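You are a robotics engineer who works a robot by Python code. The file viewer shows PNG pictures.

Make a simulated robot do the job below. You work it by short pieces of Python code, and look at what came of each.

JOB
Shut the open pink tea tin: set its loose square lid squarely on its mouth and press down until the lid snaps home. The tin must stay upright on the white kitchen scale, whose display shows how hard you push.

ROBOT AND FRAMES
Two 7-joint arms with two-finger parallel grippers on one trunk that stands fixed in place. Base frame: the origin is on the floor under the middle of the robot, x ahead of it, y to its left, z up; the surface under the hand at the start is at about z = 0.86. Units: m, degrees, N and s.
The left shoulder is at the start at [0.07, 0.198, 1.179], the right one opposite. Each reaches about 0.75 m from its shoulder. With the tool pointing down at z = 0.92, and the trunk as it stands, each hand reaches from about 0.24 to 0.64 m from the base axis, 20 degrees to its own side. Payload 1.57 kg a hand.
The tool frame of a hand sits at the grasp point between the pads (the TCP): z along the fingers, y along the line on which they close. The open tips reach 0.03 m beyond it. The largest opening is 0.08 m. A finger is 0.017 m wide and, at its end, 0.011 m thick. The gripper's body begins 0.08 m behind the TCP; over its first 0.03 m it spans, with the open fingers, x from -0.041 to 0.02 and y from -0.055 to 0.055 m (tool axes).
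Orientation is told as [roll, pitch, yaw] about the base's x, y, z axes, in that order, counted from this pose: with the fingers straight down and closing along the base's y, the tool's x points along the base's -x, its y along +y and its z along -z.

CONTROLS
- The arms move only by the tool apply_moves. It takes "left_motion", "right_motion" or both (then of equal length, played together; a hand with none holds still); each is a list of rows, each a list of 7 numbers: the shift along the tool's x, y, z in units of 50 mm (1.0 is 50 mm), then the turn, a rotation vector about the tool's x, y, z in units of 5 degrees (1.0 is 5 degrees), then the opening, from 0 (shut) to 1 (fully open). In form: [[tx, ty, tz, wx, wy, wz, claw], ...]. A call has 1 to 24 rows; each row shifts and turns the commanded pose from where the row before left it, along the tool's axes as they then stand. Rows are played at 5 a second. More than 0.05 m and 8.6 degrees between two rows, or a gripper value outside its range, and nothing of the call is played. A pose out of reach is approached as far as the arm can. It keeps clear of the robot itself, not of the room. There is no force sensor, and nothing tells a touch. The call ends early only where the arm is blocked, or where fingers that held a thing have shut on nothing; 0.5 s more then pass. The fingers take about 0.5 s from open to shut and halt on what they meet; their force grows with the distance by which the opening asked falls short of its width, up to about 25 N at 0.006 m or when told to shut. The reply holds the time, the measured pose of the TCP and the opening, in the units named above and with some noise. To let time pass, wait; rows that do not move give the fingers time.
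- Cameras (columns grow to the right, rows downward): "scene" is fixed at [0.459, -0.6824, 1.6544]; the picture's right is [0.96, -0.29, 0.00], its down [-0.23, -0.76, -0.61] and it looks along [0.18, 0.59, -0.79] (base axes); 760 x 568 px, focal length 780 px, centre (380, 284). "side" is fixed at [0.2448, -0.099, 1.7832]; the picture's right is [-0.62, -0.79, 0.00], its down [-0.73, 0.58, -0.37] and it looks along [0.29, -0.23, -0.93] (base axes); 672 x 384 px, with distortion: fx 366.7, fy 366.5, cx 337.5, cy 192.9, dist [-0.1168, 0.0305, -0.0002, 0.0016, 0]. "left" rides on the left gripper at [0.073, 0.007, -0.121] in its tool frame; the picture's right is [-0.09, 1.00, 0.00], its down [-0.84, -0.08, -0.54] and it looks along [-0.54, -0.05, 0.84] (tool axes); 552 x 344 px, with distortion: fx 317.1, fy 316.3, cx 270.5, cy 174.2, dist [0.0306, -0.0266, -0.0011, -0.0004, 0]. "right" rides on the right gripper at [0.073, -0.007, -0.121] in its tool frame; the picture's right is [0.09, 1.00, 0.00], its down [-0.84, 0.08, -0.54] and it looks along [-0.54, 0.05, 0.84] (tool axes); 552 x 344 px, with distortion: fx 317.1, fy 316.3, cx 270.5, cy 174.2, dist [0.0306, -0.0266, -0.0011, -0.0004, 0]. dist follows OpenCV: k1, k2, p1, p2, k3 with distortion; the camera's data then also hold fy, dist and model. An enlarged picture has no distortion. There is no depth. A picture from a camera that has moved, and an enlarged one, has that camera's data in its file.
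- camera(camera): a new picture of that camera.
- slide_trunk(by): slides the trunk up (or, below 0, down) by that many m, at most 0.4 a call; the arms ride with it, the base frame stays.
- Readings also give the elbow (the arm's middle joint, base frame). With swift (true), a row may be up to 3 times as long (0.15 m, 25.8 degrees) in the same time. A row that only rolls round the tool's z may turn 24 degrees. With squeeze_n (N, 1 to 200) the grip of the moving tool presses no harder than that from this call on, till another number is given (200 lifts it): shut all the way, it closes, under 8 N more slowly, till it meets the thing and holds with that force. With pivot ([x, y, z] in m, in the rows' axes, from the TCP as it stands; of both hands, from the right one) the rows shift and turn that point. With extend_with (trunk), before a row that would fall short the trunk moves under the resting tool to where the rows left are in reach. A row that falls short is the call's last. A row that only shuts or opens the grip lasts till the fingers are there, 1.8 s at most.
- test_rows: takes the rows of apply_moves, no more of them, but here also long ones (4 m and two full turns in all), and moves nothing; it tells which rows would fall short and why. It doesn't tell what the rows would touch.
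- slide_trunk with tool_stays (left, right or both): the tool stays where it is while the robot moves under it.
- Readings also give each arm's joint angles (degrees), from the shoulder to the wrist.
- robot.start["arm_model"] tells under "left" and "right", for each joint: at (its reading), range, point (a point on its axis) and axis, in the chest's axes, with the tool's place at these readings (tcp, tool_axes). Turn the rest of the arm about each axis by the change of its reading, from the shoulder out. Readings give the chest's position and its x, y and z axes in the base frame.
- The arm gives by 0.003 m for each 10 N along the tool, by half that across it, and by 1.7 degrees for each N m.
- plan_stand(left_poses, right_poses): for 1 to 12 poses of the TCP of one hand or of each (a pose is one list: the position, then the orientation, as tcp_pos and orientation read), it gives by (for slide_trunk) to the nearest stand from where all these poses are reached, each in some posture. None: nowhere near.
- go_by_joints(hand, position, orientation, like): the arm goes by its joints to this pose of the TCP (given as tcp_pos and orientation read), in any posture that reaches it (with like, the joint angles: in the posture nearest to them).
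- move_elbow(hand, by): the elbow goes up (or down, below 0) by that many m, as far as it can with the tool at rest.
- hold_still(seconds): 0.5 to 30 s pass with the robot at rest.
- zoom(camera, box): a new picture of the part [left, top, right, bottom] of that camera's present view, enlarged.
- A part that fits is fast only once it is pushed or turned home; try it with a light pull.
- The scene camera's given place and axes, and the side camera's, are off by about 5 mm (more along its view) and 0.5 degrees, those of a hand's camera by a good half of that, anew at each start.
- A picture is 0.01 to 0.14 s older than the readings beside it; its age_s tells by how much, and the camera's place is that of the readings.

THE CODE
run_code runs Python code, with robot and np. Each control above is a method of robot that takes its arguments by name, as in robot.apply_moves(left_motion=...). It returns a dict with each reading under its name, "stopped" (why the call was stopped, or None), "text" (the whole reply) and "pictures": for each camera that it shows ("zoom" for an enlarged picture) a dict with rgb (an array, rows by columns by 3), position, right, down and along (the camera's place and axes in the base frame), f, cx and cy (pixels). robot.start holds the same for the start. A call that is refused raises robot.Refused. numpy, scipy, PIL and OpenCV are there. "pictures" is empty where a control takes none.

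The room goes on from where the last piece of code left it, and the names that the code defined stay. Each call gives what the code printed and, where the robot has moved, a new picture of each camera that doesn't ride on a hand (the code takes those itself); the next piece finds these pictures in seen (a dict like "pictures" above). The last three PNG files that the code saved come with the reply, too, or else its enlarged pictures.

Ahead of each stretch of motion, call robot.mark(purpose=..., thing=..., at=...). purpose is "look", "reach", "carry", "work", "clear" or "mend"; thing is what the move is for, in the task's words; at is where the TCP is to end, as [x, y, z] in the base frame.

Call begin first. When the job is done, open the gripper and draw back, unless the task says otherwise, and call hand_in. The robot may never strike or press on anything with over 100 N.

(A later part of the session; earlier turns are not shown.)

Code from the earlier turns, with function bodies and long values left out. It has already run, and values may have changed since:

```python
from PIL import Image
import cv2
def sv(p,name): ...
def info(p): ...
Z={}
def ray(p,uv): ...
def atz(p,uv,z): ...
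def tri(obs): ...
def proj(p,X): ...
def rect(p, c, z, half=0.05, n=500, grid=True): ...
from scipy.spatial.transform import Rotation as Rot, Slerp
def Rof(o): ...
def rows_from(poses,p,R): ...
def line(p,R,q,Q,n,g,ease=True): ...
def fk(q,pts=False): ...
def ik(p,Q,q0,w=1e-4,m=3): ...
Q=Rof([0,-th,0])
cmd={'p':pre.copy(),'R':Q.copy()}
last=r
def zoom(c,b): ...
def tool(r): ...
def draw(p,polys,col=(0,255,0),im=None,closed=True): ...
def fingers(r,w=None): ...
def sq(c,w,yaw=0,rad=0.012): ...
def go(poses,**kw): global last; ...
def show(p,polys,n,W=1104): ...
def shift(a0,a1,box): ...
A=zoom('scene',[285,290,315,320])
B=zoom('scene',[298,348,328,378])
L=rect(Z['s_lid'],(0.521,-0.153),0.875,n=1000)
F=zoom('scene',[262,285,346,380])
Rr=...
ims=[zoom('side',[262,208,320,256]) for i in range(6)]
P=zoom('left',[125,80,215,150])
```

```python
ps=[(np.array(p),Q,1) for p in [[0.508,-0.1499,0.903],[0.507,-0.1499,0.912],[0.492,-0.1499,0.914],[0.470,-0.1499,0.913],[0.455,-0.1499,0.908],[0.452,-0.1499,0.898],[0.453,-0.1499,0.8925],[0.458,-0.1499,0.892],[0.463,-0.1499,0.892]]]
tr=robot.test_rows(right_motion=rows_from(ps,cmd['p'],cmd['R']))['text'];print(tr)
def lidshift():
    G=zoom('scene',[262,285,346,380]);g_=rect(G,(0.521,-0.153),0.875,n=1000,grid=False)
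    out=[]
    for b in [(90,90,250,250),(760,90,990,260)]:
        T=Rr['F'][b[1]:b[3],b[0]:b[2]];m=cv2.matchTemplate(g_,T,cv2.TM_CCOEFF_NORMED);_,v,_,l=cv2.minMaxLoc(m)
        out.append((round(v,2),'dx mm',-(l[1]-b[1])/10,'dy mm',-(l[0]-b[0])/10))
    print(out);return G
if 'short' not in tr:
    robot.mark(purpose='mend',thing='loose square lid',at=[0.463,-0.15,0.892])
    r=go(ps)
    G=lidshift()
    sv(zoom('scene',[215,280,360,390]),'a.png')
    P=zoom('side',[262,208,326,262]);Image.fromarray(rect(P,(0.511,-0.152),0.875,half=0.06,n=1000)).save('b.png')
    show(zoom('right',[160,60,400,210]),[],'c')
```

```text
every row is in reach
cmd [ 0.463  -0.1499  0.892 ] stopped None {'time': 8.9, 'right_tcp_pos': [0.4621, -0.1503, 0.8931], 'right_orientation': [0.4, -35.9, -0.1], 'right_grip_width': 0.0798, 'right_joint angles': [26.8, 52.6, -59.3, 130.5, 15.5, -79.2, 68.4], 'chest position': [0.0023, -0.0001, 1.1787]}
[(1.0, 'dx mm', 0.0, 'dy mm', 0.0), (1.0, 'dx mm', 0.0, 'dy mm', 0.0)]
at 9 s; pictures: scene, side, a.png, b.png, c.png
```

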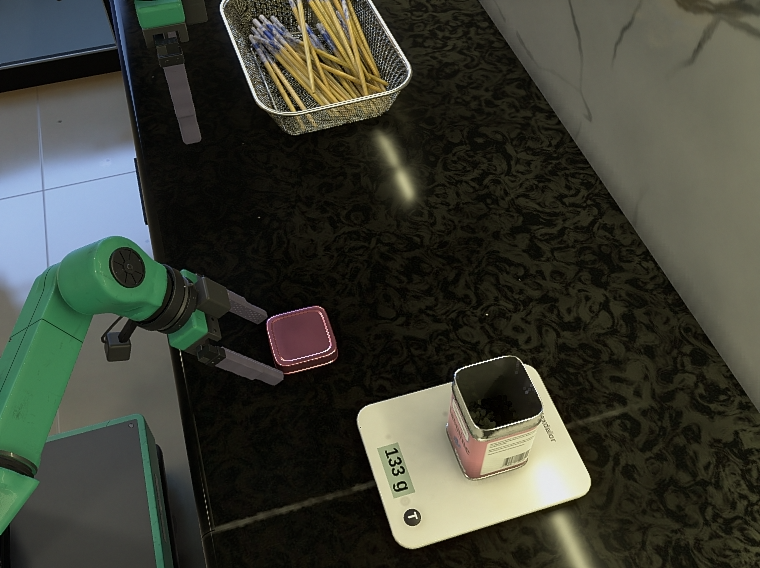

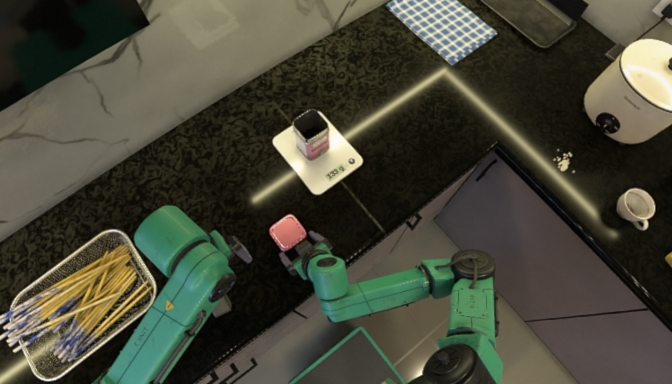

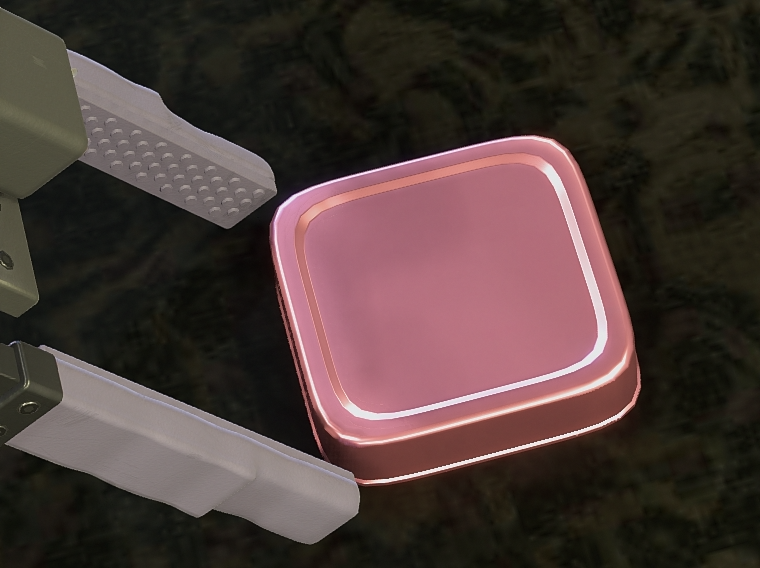

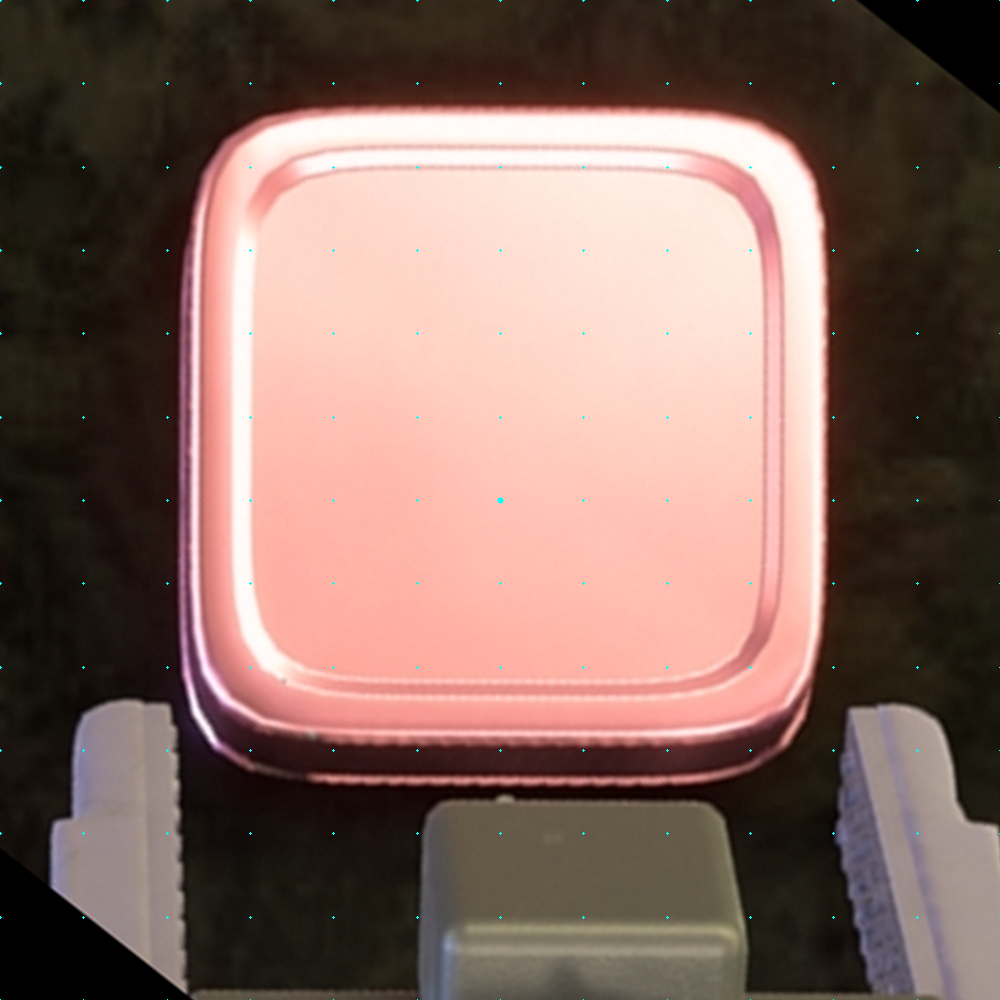

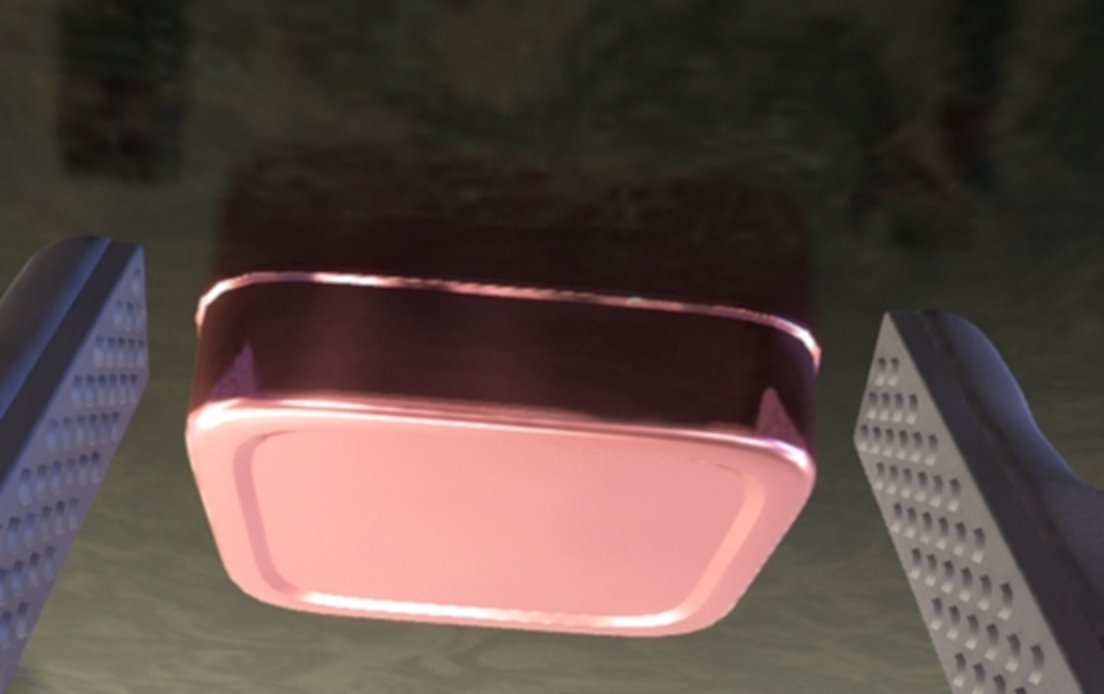

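```python
def look():
    G=lidshift()
    sv(zoom('scene',[215,280,360,390]),'a.png')
    P=zoom('side',[258,204,326,262]);Image.fromarray(rect(P,(0.521,-0.152),0.875,half=0.06,n=960)).save('b.png')
    show(zoom('right',[160,60,400,210]),[],'c')
robot.mark(purpose='reach',thing='loose square lid',at=[0.476,-0.1495,0.892])
r=go(line(cmd['p'],cmd['R'],[0.476,-0.1495,0.8915],Q,3,1,False))
look()
```

```text
cmd [ 0.476  -0.1495  0.8915] stopped None {'time': 10.0, 'right_tcp_pos': [0.4766, -0.15, 0.8911], 'right_orientation': [0.4, -35.9, -0.1], 'right_grip_width': 0.0798, 'right_joint angles': [28.4, 50.7, -59.0, 127.4, 16.7, -78.5, 66.9], 'chest position': [0.0021, -0.0, 1.1787]}
[(0.99, 'dx mm', 1.5, 'dy mm', 0.0), (1.0, 'dx mm', 1.6, 'dy mm', 0.0)]
at 10 s; pictures: scene, side, a.png, b.png, c.png
```

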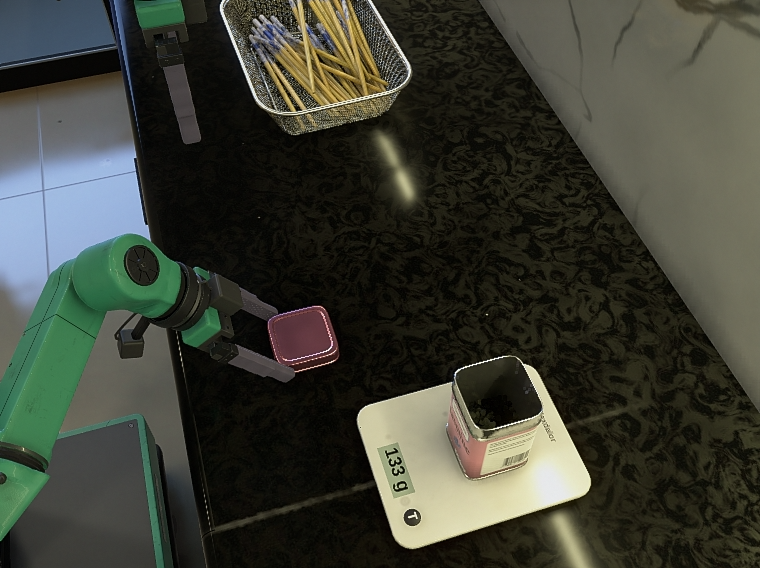

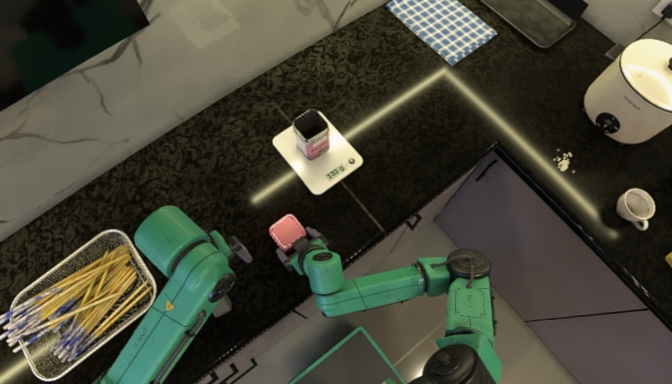

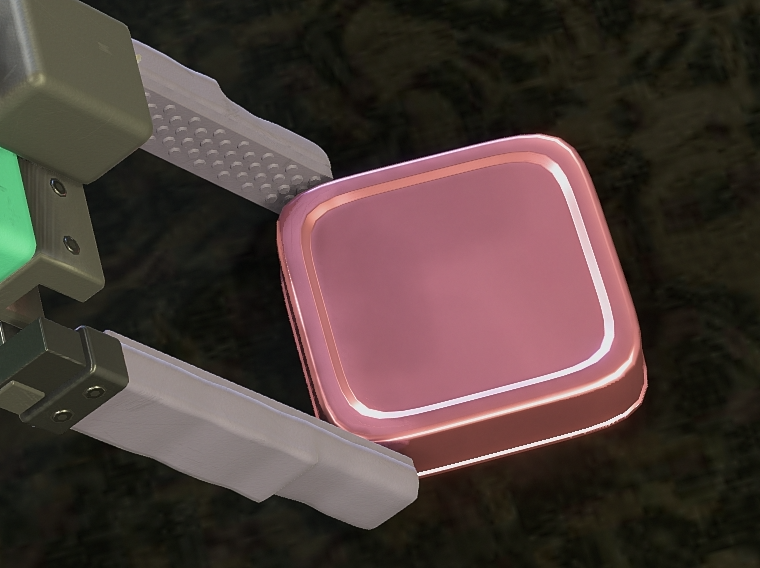

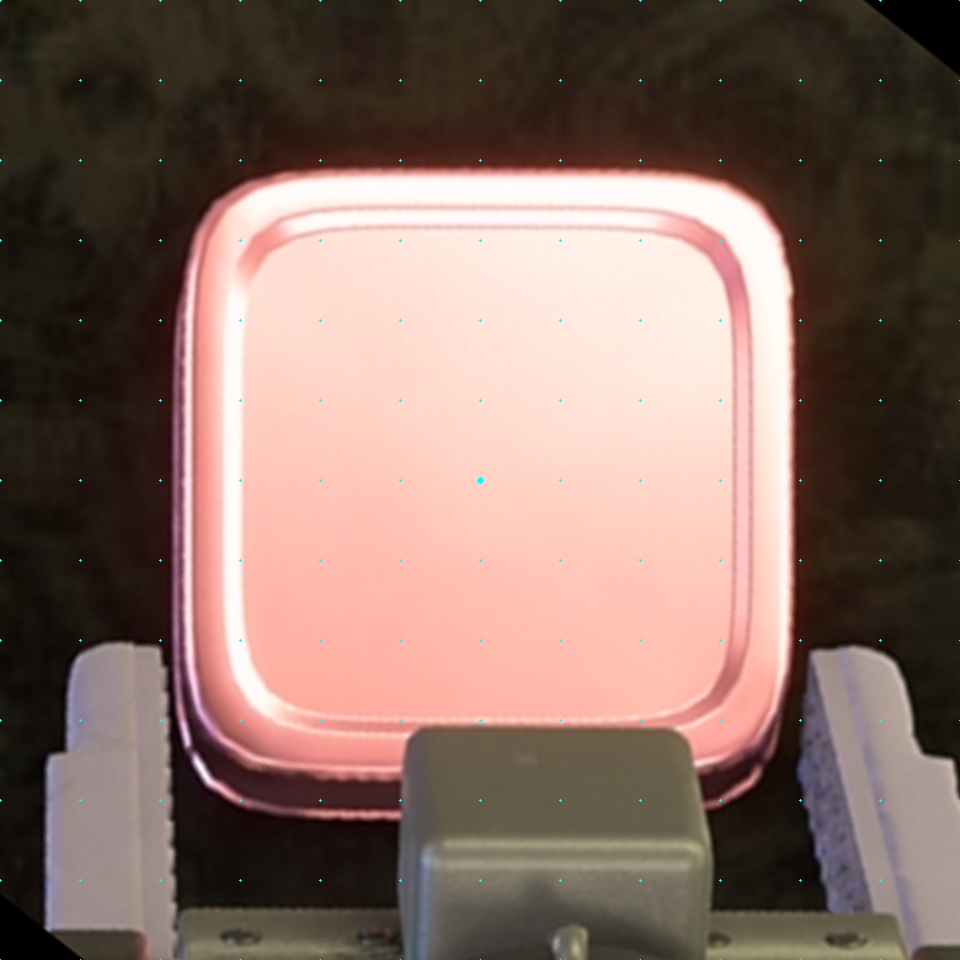

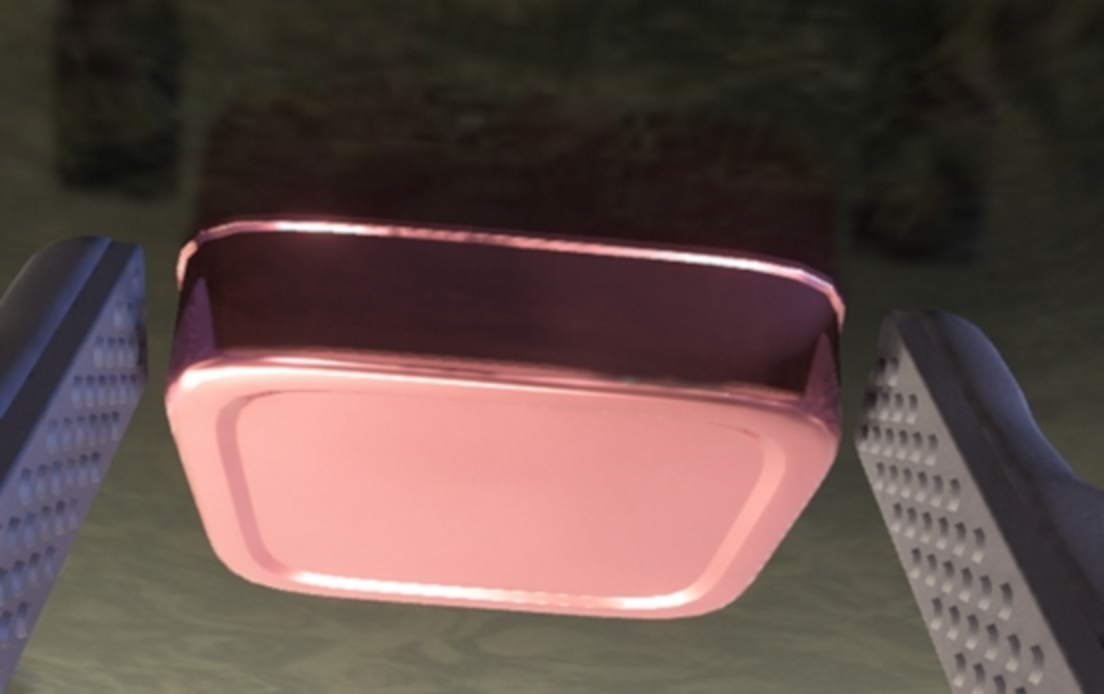

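```python
robot.mark(purpose='reach',thing='loose square lid',at=cmd['p'].tolist())
r=go([(cmd['p'],Q,0.94)],squeeze_n=6)
print(r['text'][:200])
look()
```

```text
cmd [ 0.476  -0.1495  0.8915] stopped None {'time': 10.5, 'right_tcp_pos': [0.4766, -0.1502, 0.8913], 'right_orientation': [0.4, -35.9, -0.2], 'right_grip_width': 0.0789, 'right_joint angles': [28.4, 50.8, -58.9, 127.4, 16.9, -78.5, 66.9], 'chest position': [0.0021, -0.0001, 1.1787]}
time: 10.5
left_tcp_pos: [0.4513, -0.0029, 1.1501]
left_orientation: [0.1, 0.1, 0.1]
left_grip_width: 0.0799
left_joint angles: [106.1, 14.9, -73.9, 86.8, 105.4, -110.4, 77.1]
left_elbow: [0.3037, 0.2
[(0.99, 'dx mm', 1.7, 'dy mm', -0.2), (0.99, 'dx mm', 1.7, 'dy mm', -0.2)]
at 11 s; pictures: scene, side, a.png, b.png, c.png
```

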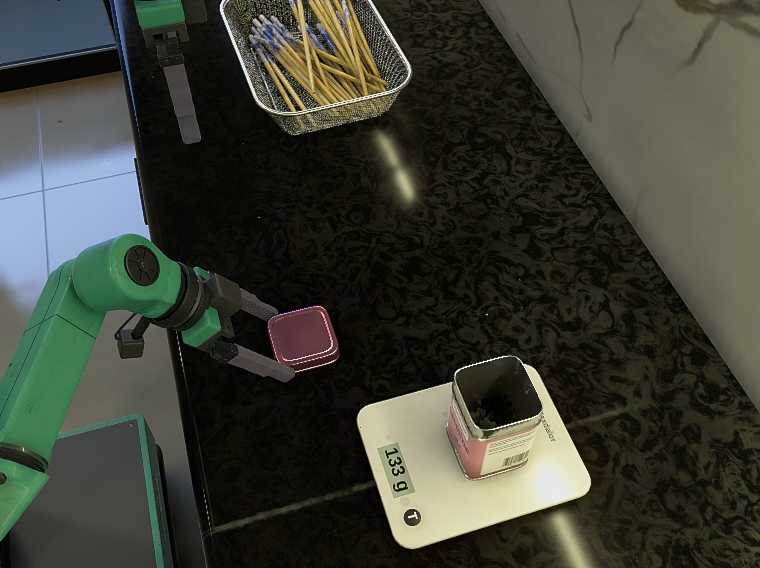

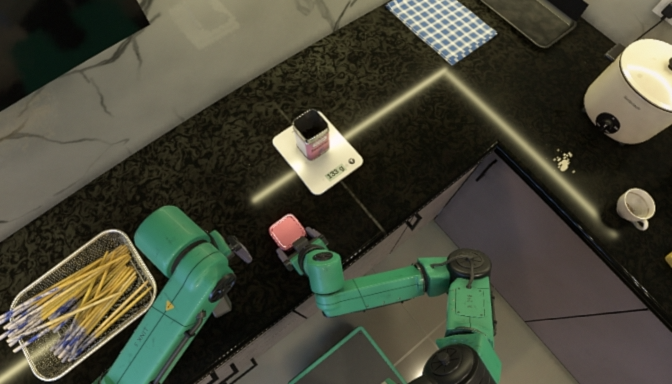

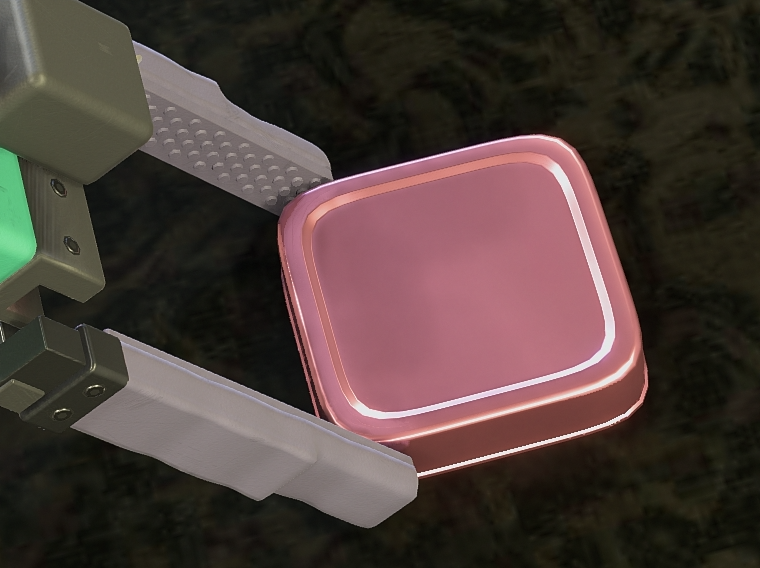

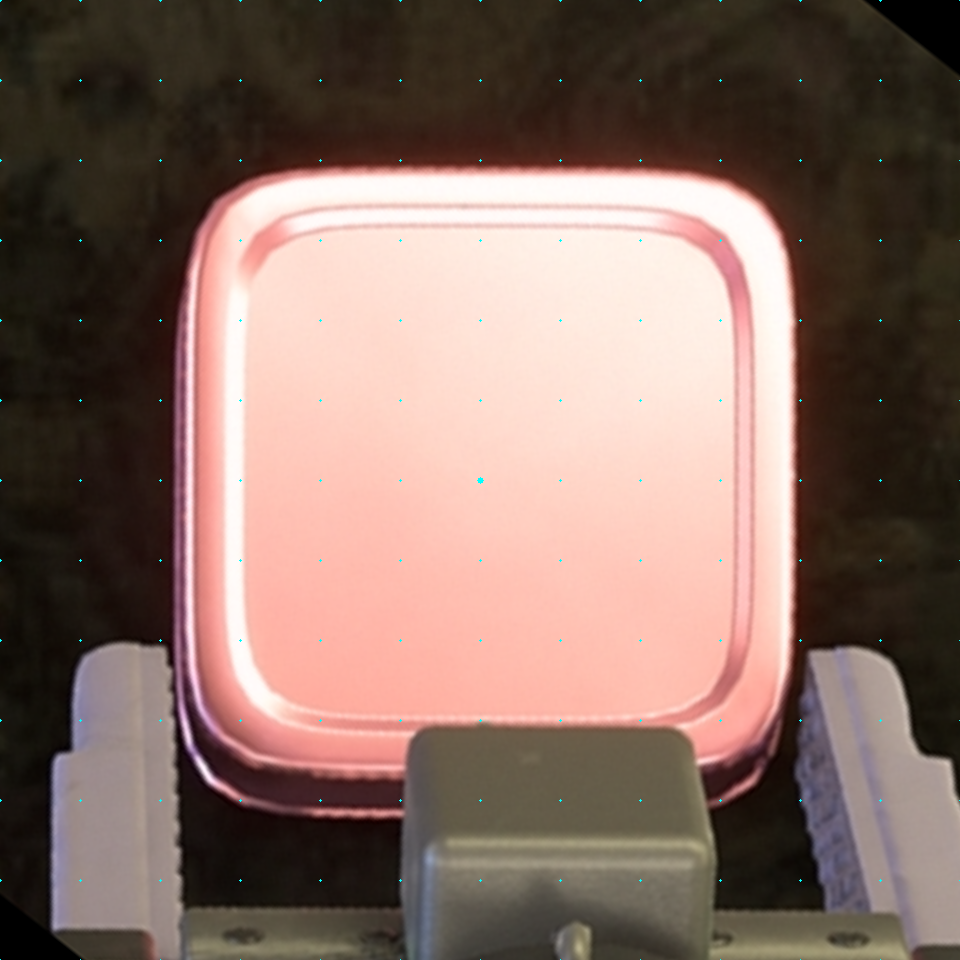

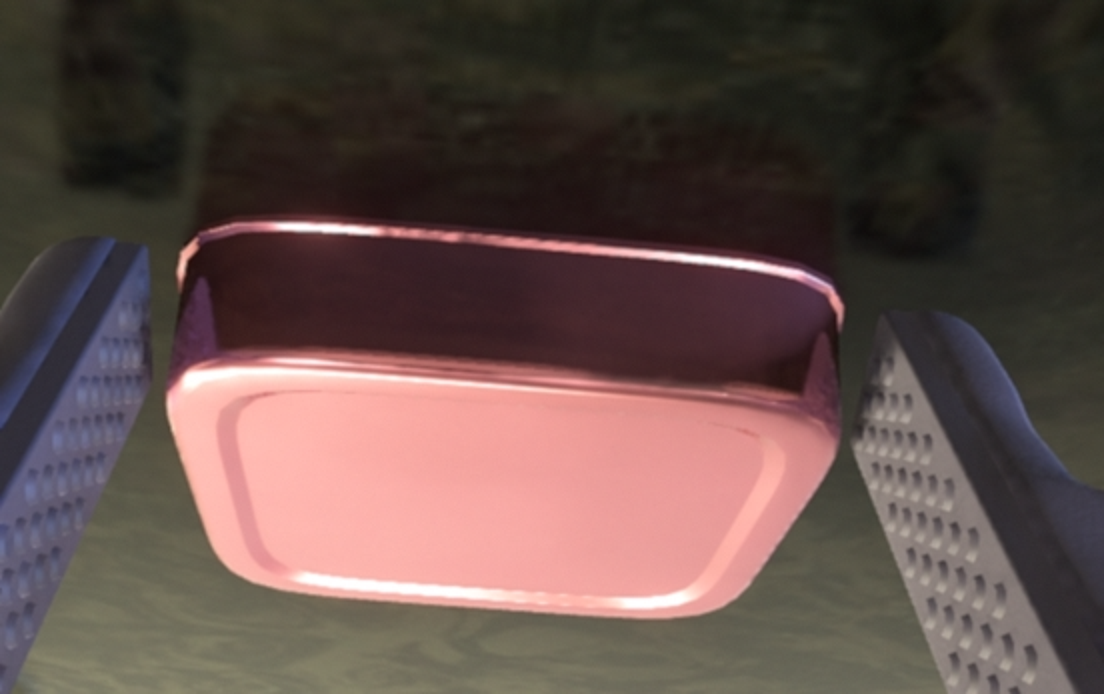

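```python
GR=0.88
r=go([(cmd['p'],Q,GR)],squeeze_n=200)
G=lidshift()
Z['held0']=zoom('right',[160,60,400,210]);rh0=last
if r['right_grip_width']>0.075:
    robot.mark(purpose='carry',thing='loose square lid',at=[0.633,-0.35,1.03])
    r=go(line(cmd['p'],Q,cmd['p']+[0.002,-0.002,0.025],Q,3,GR))
Z['held1']=zoom('right',[160,60,400,210])
sv(zoom('scene',[215,265,360,390]),'a.png')
show(Z['held0'],[],'b');show(Z['held1'],[],'c')
```

```text
cmd [ 0.476  -0.1495  0.8915] stopped None {'time': 10.9, 'right_tcp_pos': [0.4766, -0.1505, 0.8913], 'right_orientation': [0.3, -35.8, -0.3], 'right_grip_width': 0.0782, 'right_joint angles': [28.4, 50.9, -58.8, 127.5, 17.0, -78.5, 66.8], 'chest position': [0.0021, -0.0001, 1.1787]}
[(0.99, 'dx mm', 1.6, 'dy mm', -0.4), (0.99, 'dx mm', 1.6, 'dy mm', -0.5)]
cmd [ 0.478  -0.1515  0.9165] stopped None {'time': 12.1, 'right_tcp_pos': [0.4784, -0.1533, 0.9165], 'right_orientation': [0.3, -35.8, -0.2], 'right_grip_width': 0.0782, 'right_joint angles': [30.4, 51.5, -56.5, 130.2, 20.7, -81.9, 65.7], 'chest position': [0.0022, -0.0001, 1.1787]}
at 12 s; pictures: scene, side, a.png, b.png, c.png
```

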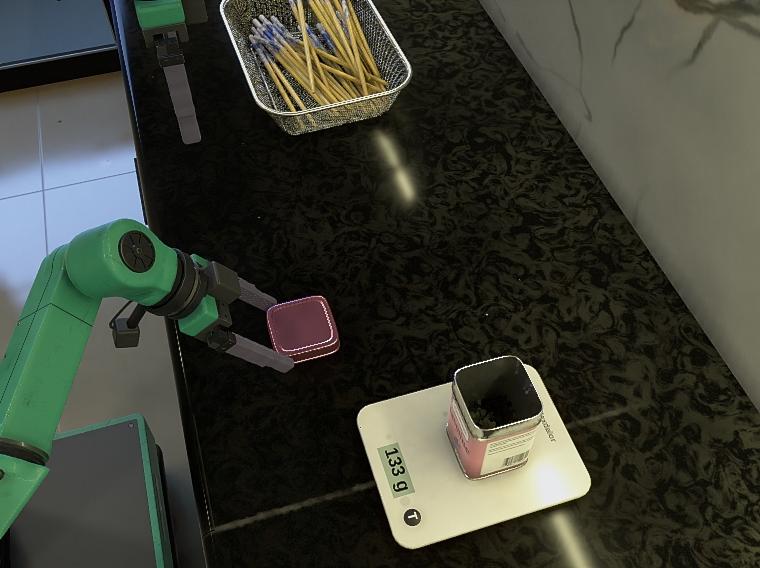

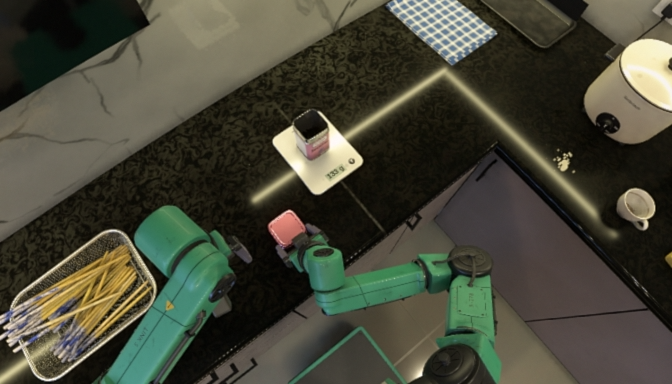

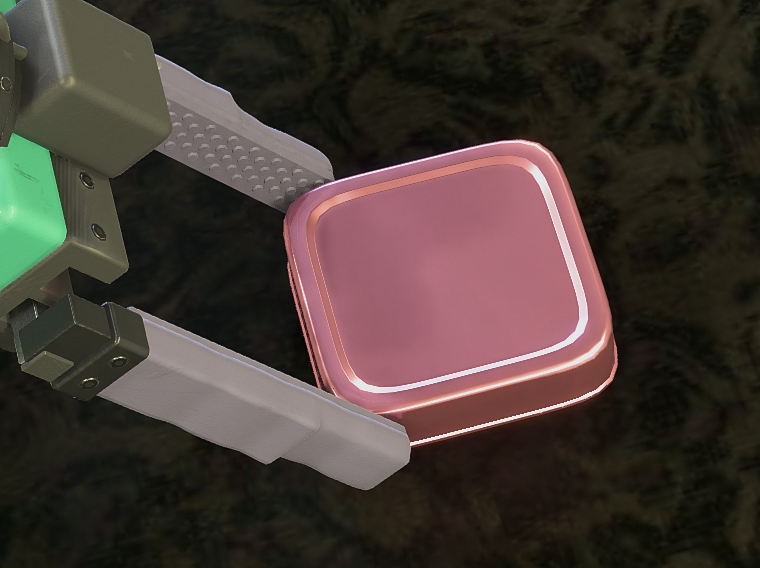

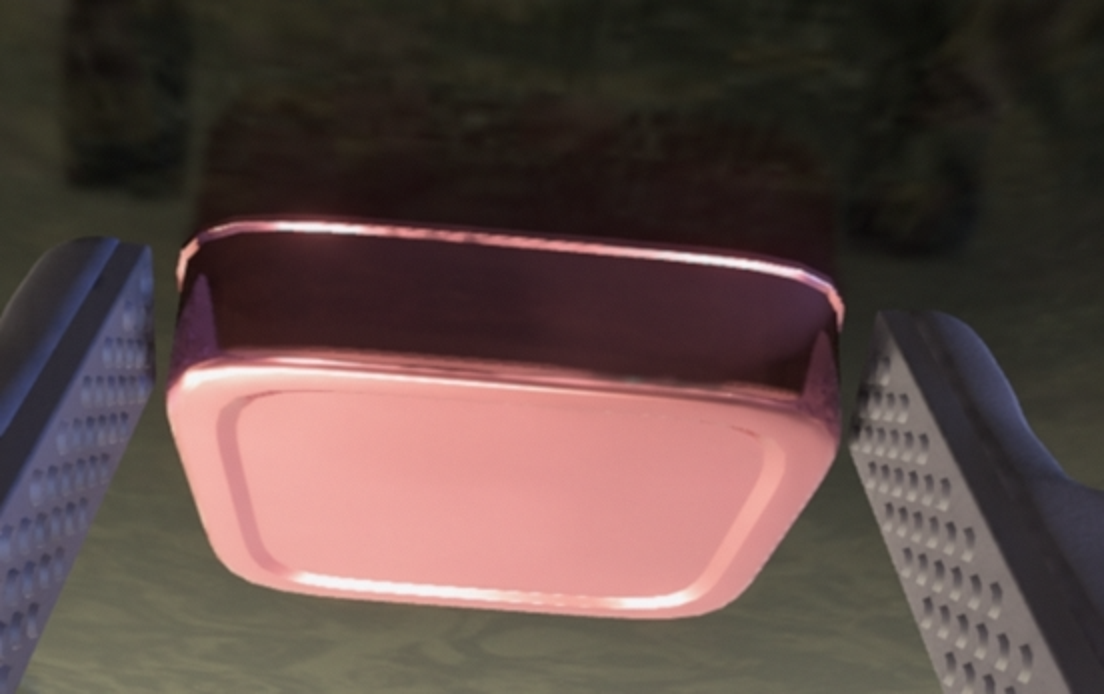

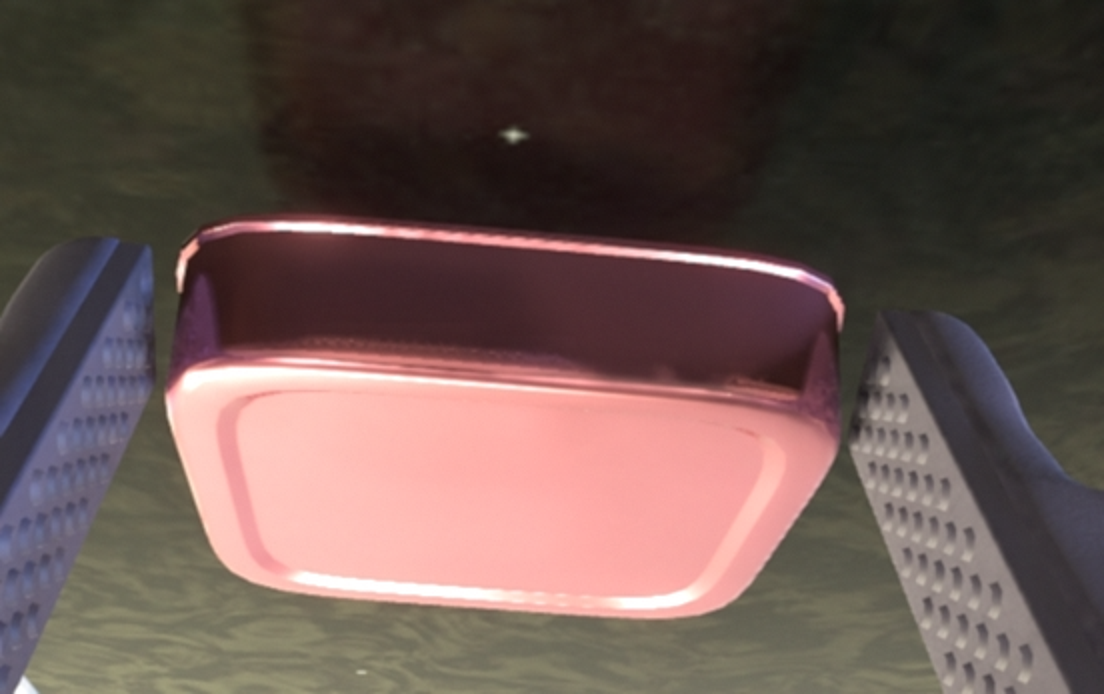

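```python
def bez(P,n,R0_,R1_,g0,g1=None):
    P=[np.array(p,float) for p in P];sl=Slerp([0,1],Rot.from_matrix([R0_,R1_]));out=[]
    g1=g0 if g1 is None else g1
    for i in range(1,n+1):
        s=i/n;s=min(1,0.25*s+0.75*s*s*(3-2*s));B=P
        while len(B)>1:B=[(1-s)*u+s*v for u,v in zip(B,B[1:])]
        out.append((B[0],sl(s).as_matrix(),g0+(g1-g0)*s))
    return out
ps=bez([cmd['p'],[0.49,-0.165,1.06],[0.61,-0.32,1.08],[0.633,-0.349,1.04]],14,Q,Q,GR)
for p,_,_ in ps:print(p)
tr=robot.test_rows(right_motion=rows_from(ps,cmd['p'],cmd['R']))['text'];print(tr)
TB=[420,310,580,470]
Z['s_tin0']=zoom('scene',TB);DB=[280,95,345,165];Z['d_tin0']=zoom('side',DB)
if 'short' not in tr:
    robot.mark(purpose='carry',thing='loose square lid',at=[0.633,-0.35,1.02])
    r=go(ps)
    Z['s4']=zoom('scene',TB);Z['d4']=zoom('side',DB);Z['r4']=zoom('right',[140,40,420,215]);r4=last
    sv(Z['s4'],'a.png');show(Z['d4'],[],'b');show(Z['r4'],[],'c')
```

```text
[ 0.4793 -0.153   0.9286]
[ 0.4826 -0.157   0.9476]
[ 0.4891 -0.1651  0.9704]
[ 0.4994 -0.1781  0.994 ]
[ 0.5138 -0.1964  1.0158]
[ 0.5316 -0.2191  1.0339]
[ 0.5514 -0.2444  1.0471]
[ 0.5715 -0.2702  1.055 ]
[ 0.5901 -0.2942  1.058 ]
[ 0.6059 -0.3144  1.057 ]
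[ 0.6179 -0.3298  1.0532]
[ 0.626  -0.3401  1.0482]
[ 0.6308 -0.3462  1.0433]
[ 0.633 -0.349  1.04 ]
every row is in reach
cmd [ 0.633 -0.349  1.04 ] stopped stopped in row 4 (right hand): the held thing left the tool; the commanded pose is now the measured one {'time': 13.3, 'right_tcp_pos': [0.4961, -0.1758, 0.9884], 'right_orientation': [0.4, -35.8, -0.3], 'right_grip_width': 0.0691, 'right_joint angles': [38.4, 52.7, -47.5, 131.9, 34.8, -89.2, 60.0], 'chest position': [0.0023, -0.0004, 1.1786]}
at 13 s; pictures: scene, side, a.png, b.png, c.png
```

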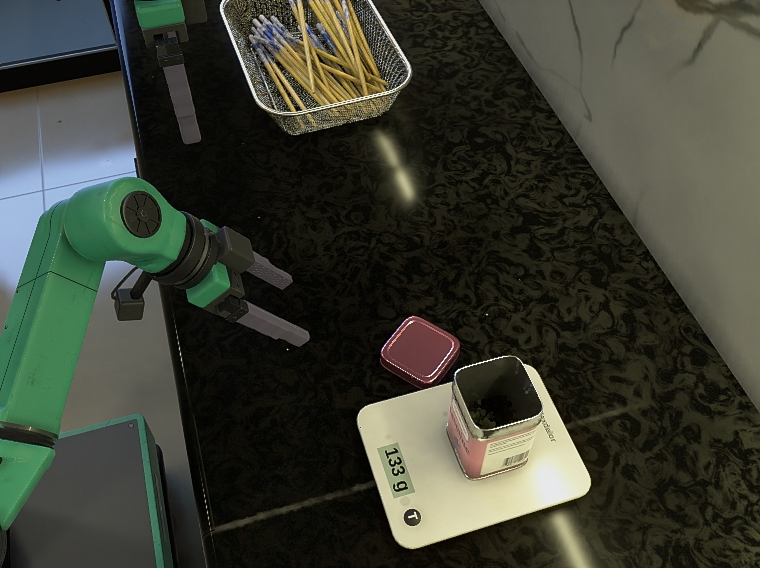

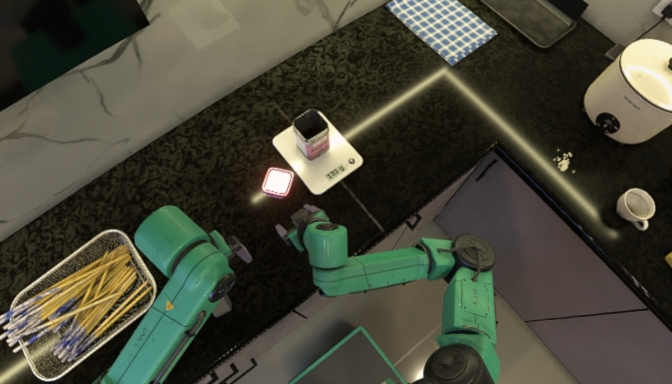

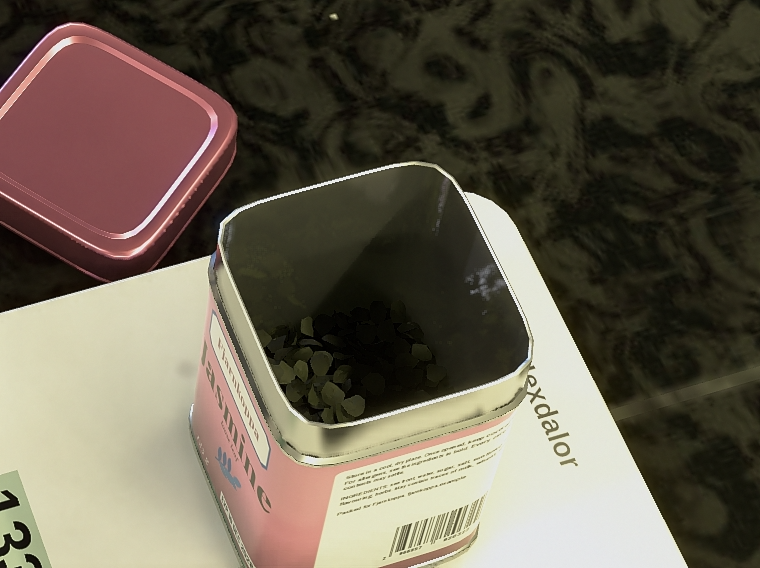

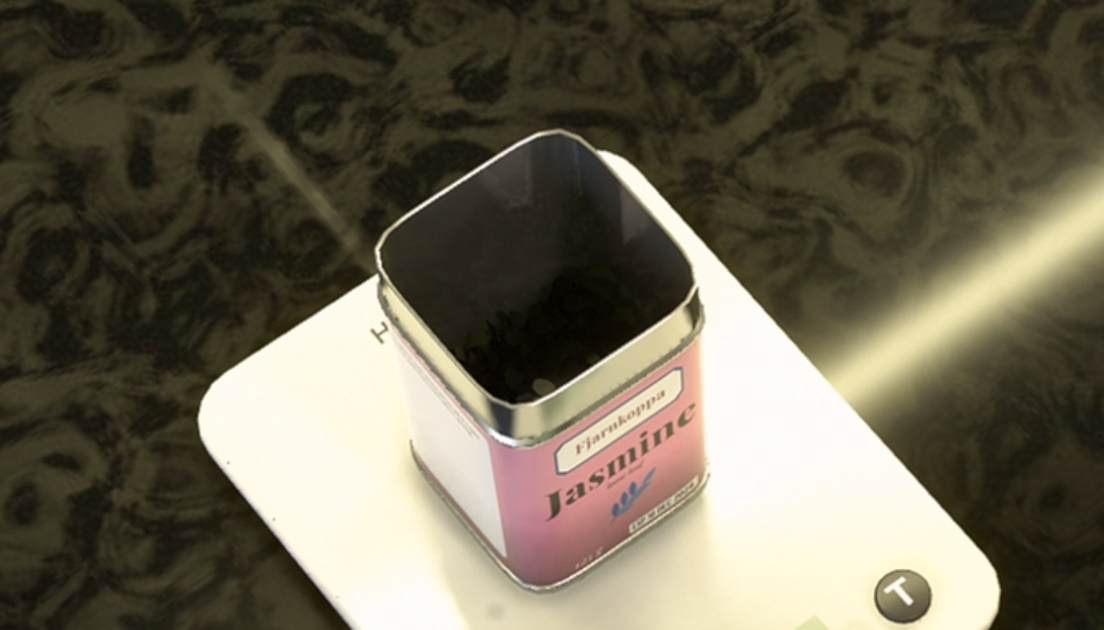

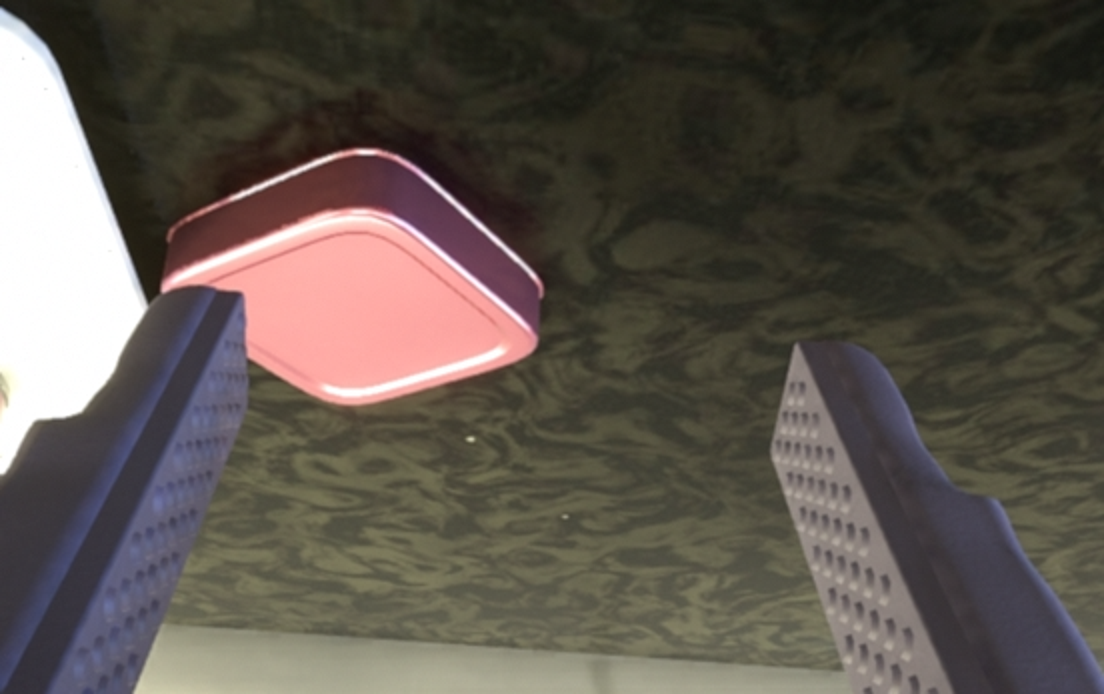

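```python
def sync():
    cmd['p'],cmd['R']=tool(last)
sync();print(last['text'])
Z['s5']=zoom('scene',[360,300,480,410]);Z['d5']=zoom('side',[246,150,310,212]);Z['l5']=zoom('left',[60,130,220,260])
Image.fromarray(np.vstack([np.hstack([rect(Z[k],(0.647,-0.21),0.877,half=0.07,n=560) for k in ks]) for ks in (['s5','d5'],['r4','l5'])])).save('a.png')
print('tin shift',shift(Z['s_tin0']['rgb'],Z['s4']['rgb'],(280,140,560,500)))
```

```text
time: 13.3
left_tcp_pos: [0.4513, -0.0033, 1.1501]
left_orientation: [0.1, 0.1, 0.1]
left_grip_width: 0.0799
left_joint angles: [106.1, 14.9, -73.9, 86.9, 105.4, -110.4, 77.1]
left_elbow: [0.3037, 0.2358, 1.2542]
right_tcp_pos: [0.4961, -0.1758, 0.9884]
right_orientation: [0.4, -35.8, -0.3]
right_grip_width: 0.0691
right_joint angles: [38.4, 52.7, -47.5, 131.9, 34.8, -89.2, 60.0]
right_elbow: [0.1883, -0.3845, 1.057]
right joints allow a turn about the tool's z of: [160.0, -250.0]
trunk travel left (down, up): [-0.752, 0.188]
chest position: [0.0023, -0.0004, 1.1786]
chest axes: [[1.0, 0.0, -0.0027], [0.0, 1.0, 0.0009], [0.0027, -0.0009, 1.0]]
stopped in row 4 (right hand): the held thing left the tool; the commanded pose is now the measured one
tin shift (1.0, array([0.001, 0.   ], dtype=float32))
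at 13 s; pictures: a.png
```

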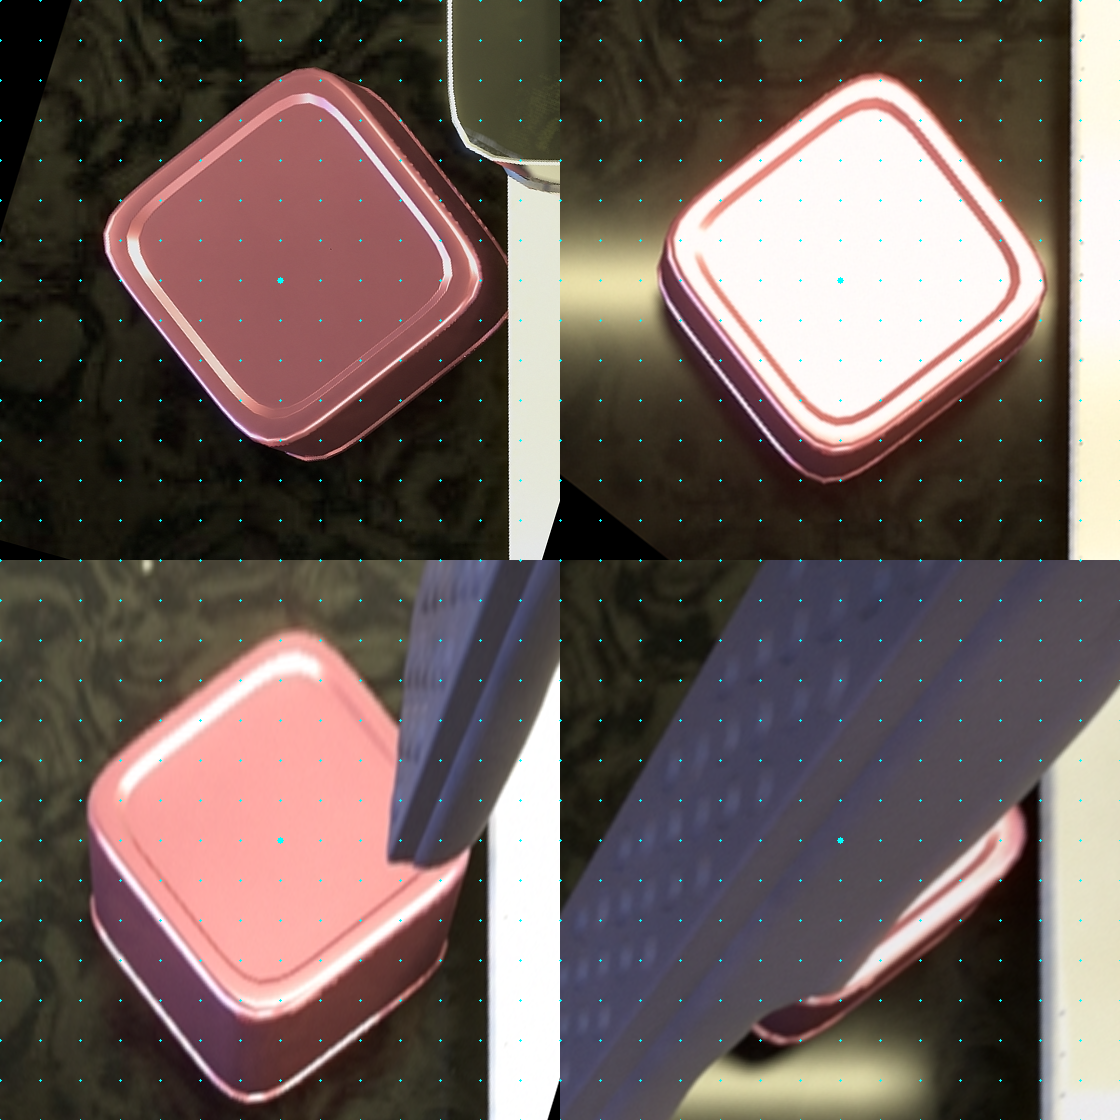

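```python
def rect2(p,c,z,yaw=0,half=0.05,n=600,grid=True):
    g=(np.arange(n)-n/2)*(2*half/n)
    V,U=np.meshgrid(-g,-g);cs,sn=np.cos(np.radians(yaw)),np.sin(np.radians(yaw))
    X=c[0]+cs*U-sn*V;Y=c[1]+sn*U+cs*V
    uv=proj(p,np.c_[X.ravel(),Y.ravel(),np.full(n*n,z)]).astype(np.float32)
    im=cv2.remap(p['rgb'],uv[:,0].reshape(n,n),uv[:,1].reshape(n,n),cv2.INTER_CUBIC)
    if grid:
        st=n/(2*half)*0.01
        for i in range(-10,11):
            for j in range(-10,11):
                cv2.circle(im,(int(round(n/2+i*st)),int(round(n/2+j*st))),1 if i or j else 3,(0,255,255),-1)
    return im
Image.fromarray(np.hstack([rect2(Z['s5'],(0.6532,-0.2130),0.877,-53,n=700),rect2(Z['d5'],(0.652,-0.214),0.877,-53,n=700)])).save('a.png')
Image.fromarray(np.hstack([rect2(Z['s_lid'],(0.522,-0.1527),0.877,0,n=700),rect2(Z['d_lid'],(0.5203,-0.153),0.877,0,n=700)])).save('b.png')
yw=-53;u=np.array([np.cos(np.radians(yw)),np.sin(np.radians(yw)),0]);Q2=Rof([0,-36,yw]);LC=np.array([0.652,-0.2103,0.8915])
ps=[(LC-0.075*u+[0,0,0.03],Q2,1),(LC-0.07*u,Q2,1),(LC-0.045*u,Q2,1),(np.array([0.59,-0.19,0.9]),Q,1),(np.array([0.6,-0.22,1.04]),Q,1),(np.array([0.63,-0.35,1.04]),Q,1),(np.array([0.63,-0.35,1.0]),Q,1)]
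print(robot.test_rows(right_motion=rows_from(ps,cmd['p'],cmd['R']))['text'])
q=np.array(last['right_joint angles'])
for p,R,_ in ps:
    q,e=ik(p,R,q);print(q.round(0),round(e,4),fk(q,True)[2][5])
```

```text
right hand would fall short: row 1, 2, 3 (row 1: the arm would meet the other arm; short by 0.06 m and 24.0 degrees; another posture of the arm reaches the last pose; with extend_with the robot looks for a place from which the rows are in reach)
[ 59.  10. -66.  66.  20. -98.  98.] 0.0001 [ 0.5326 -0.0518  1.0914]
[ 58.   9. -67.  61.  19. -94.  99.] 0.0 [ 0.5356 -0.0558  1.0614]
[ 60.  10. -67.  56.  20. -90.  96.] 0.0 [ 0.5506 -0.0758  1.0614]
[ 47.  44. -62. 100.  32. -67.  54.] 0.0 [ 0.4666 -0.19    1.0699]
[ 61.  47. -53. 104.  48. -83.  45.] 0.0 [ 0.4766 -0.22    1.2099]
[ 63.  53. -48.  86.  57. -74.  24.] 0.0 [ 0.5066 -0.35    1.2099]
[ 58.  54. -49.  86.  56. -69.  25.] 0.0 [ 0.5066 -0.35    1.1699]
at 13 s; pictures: scene, side, a.png, b.png
```

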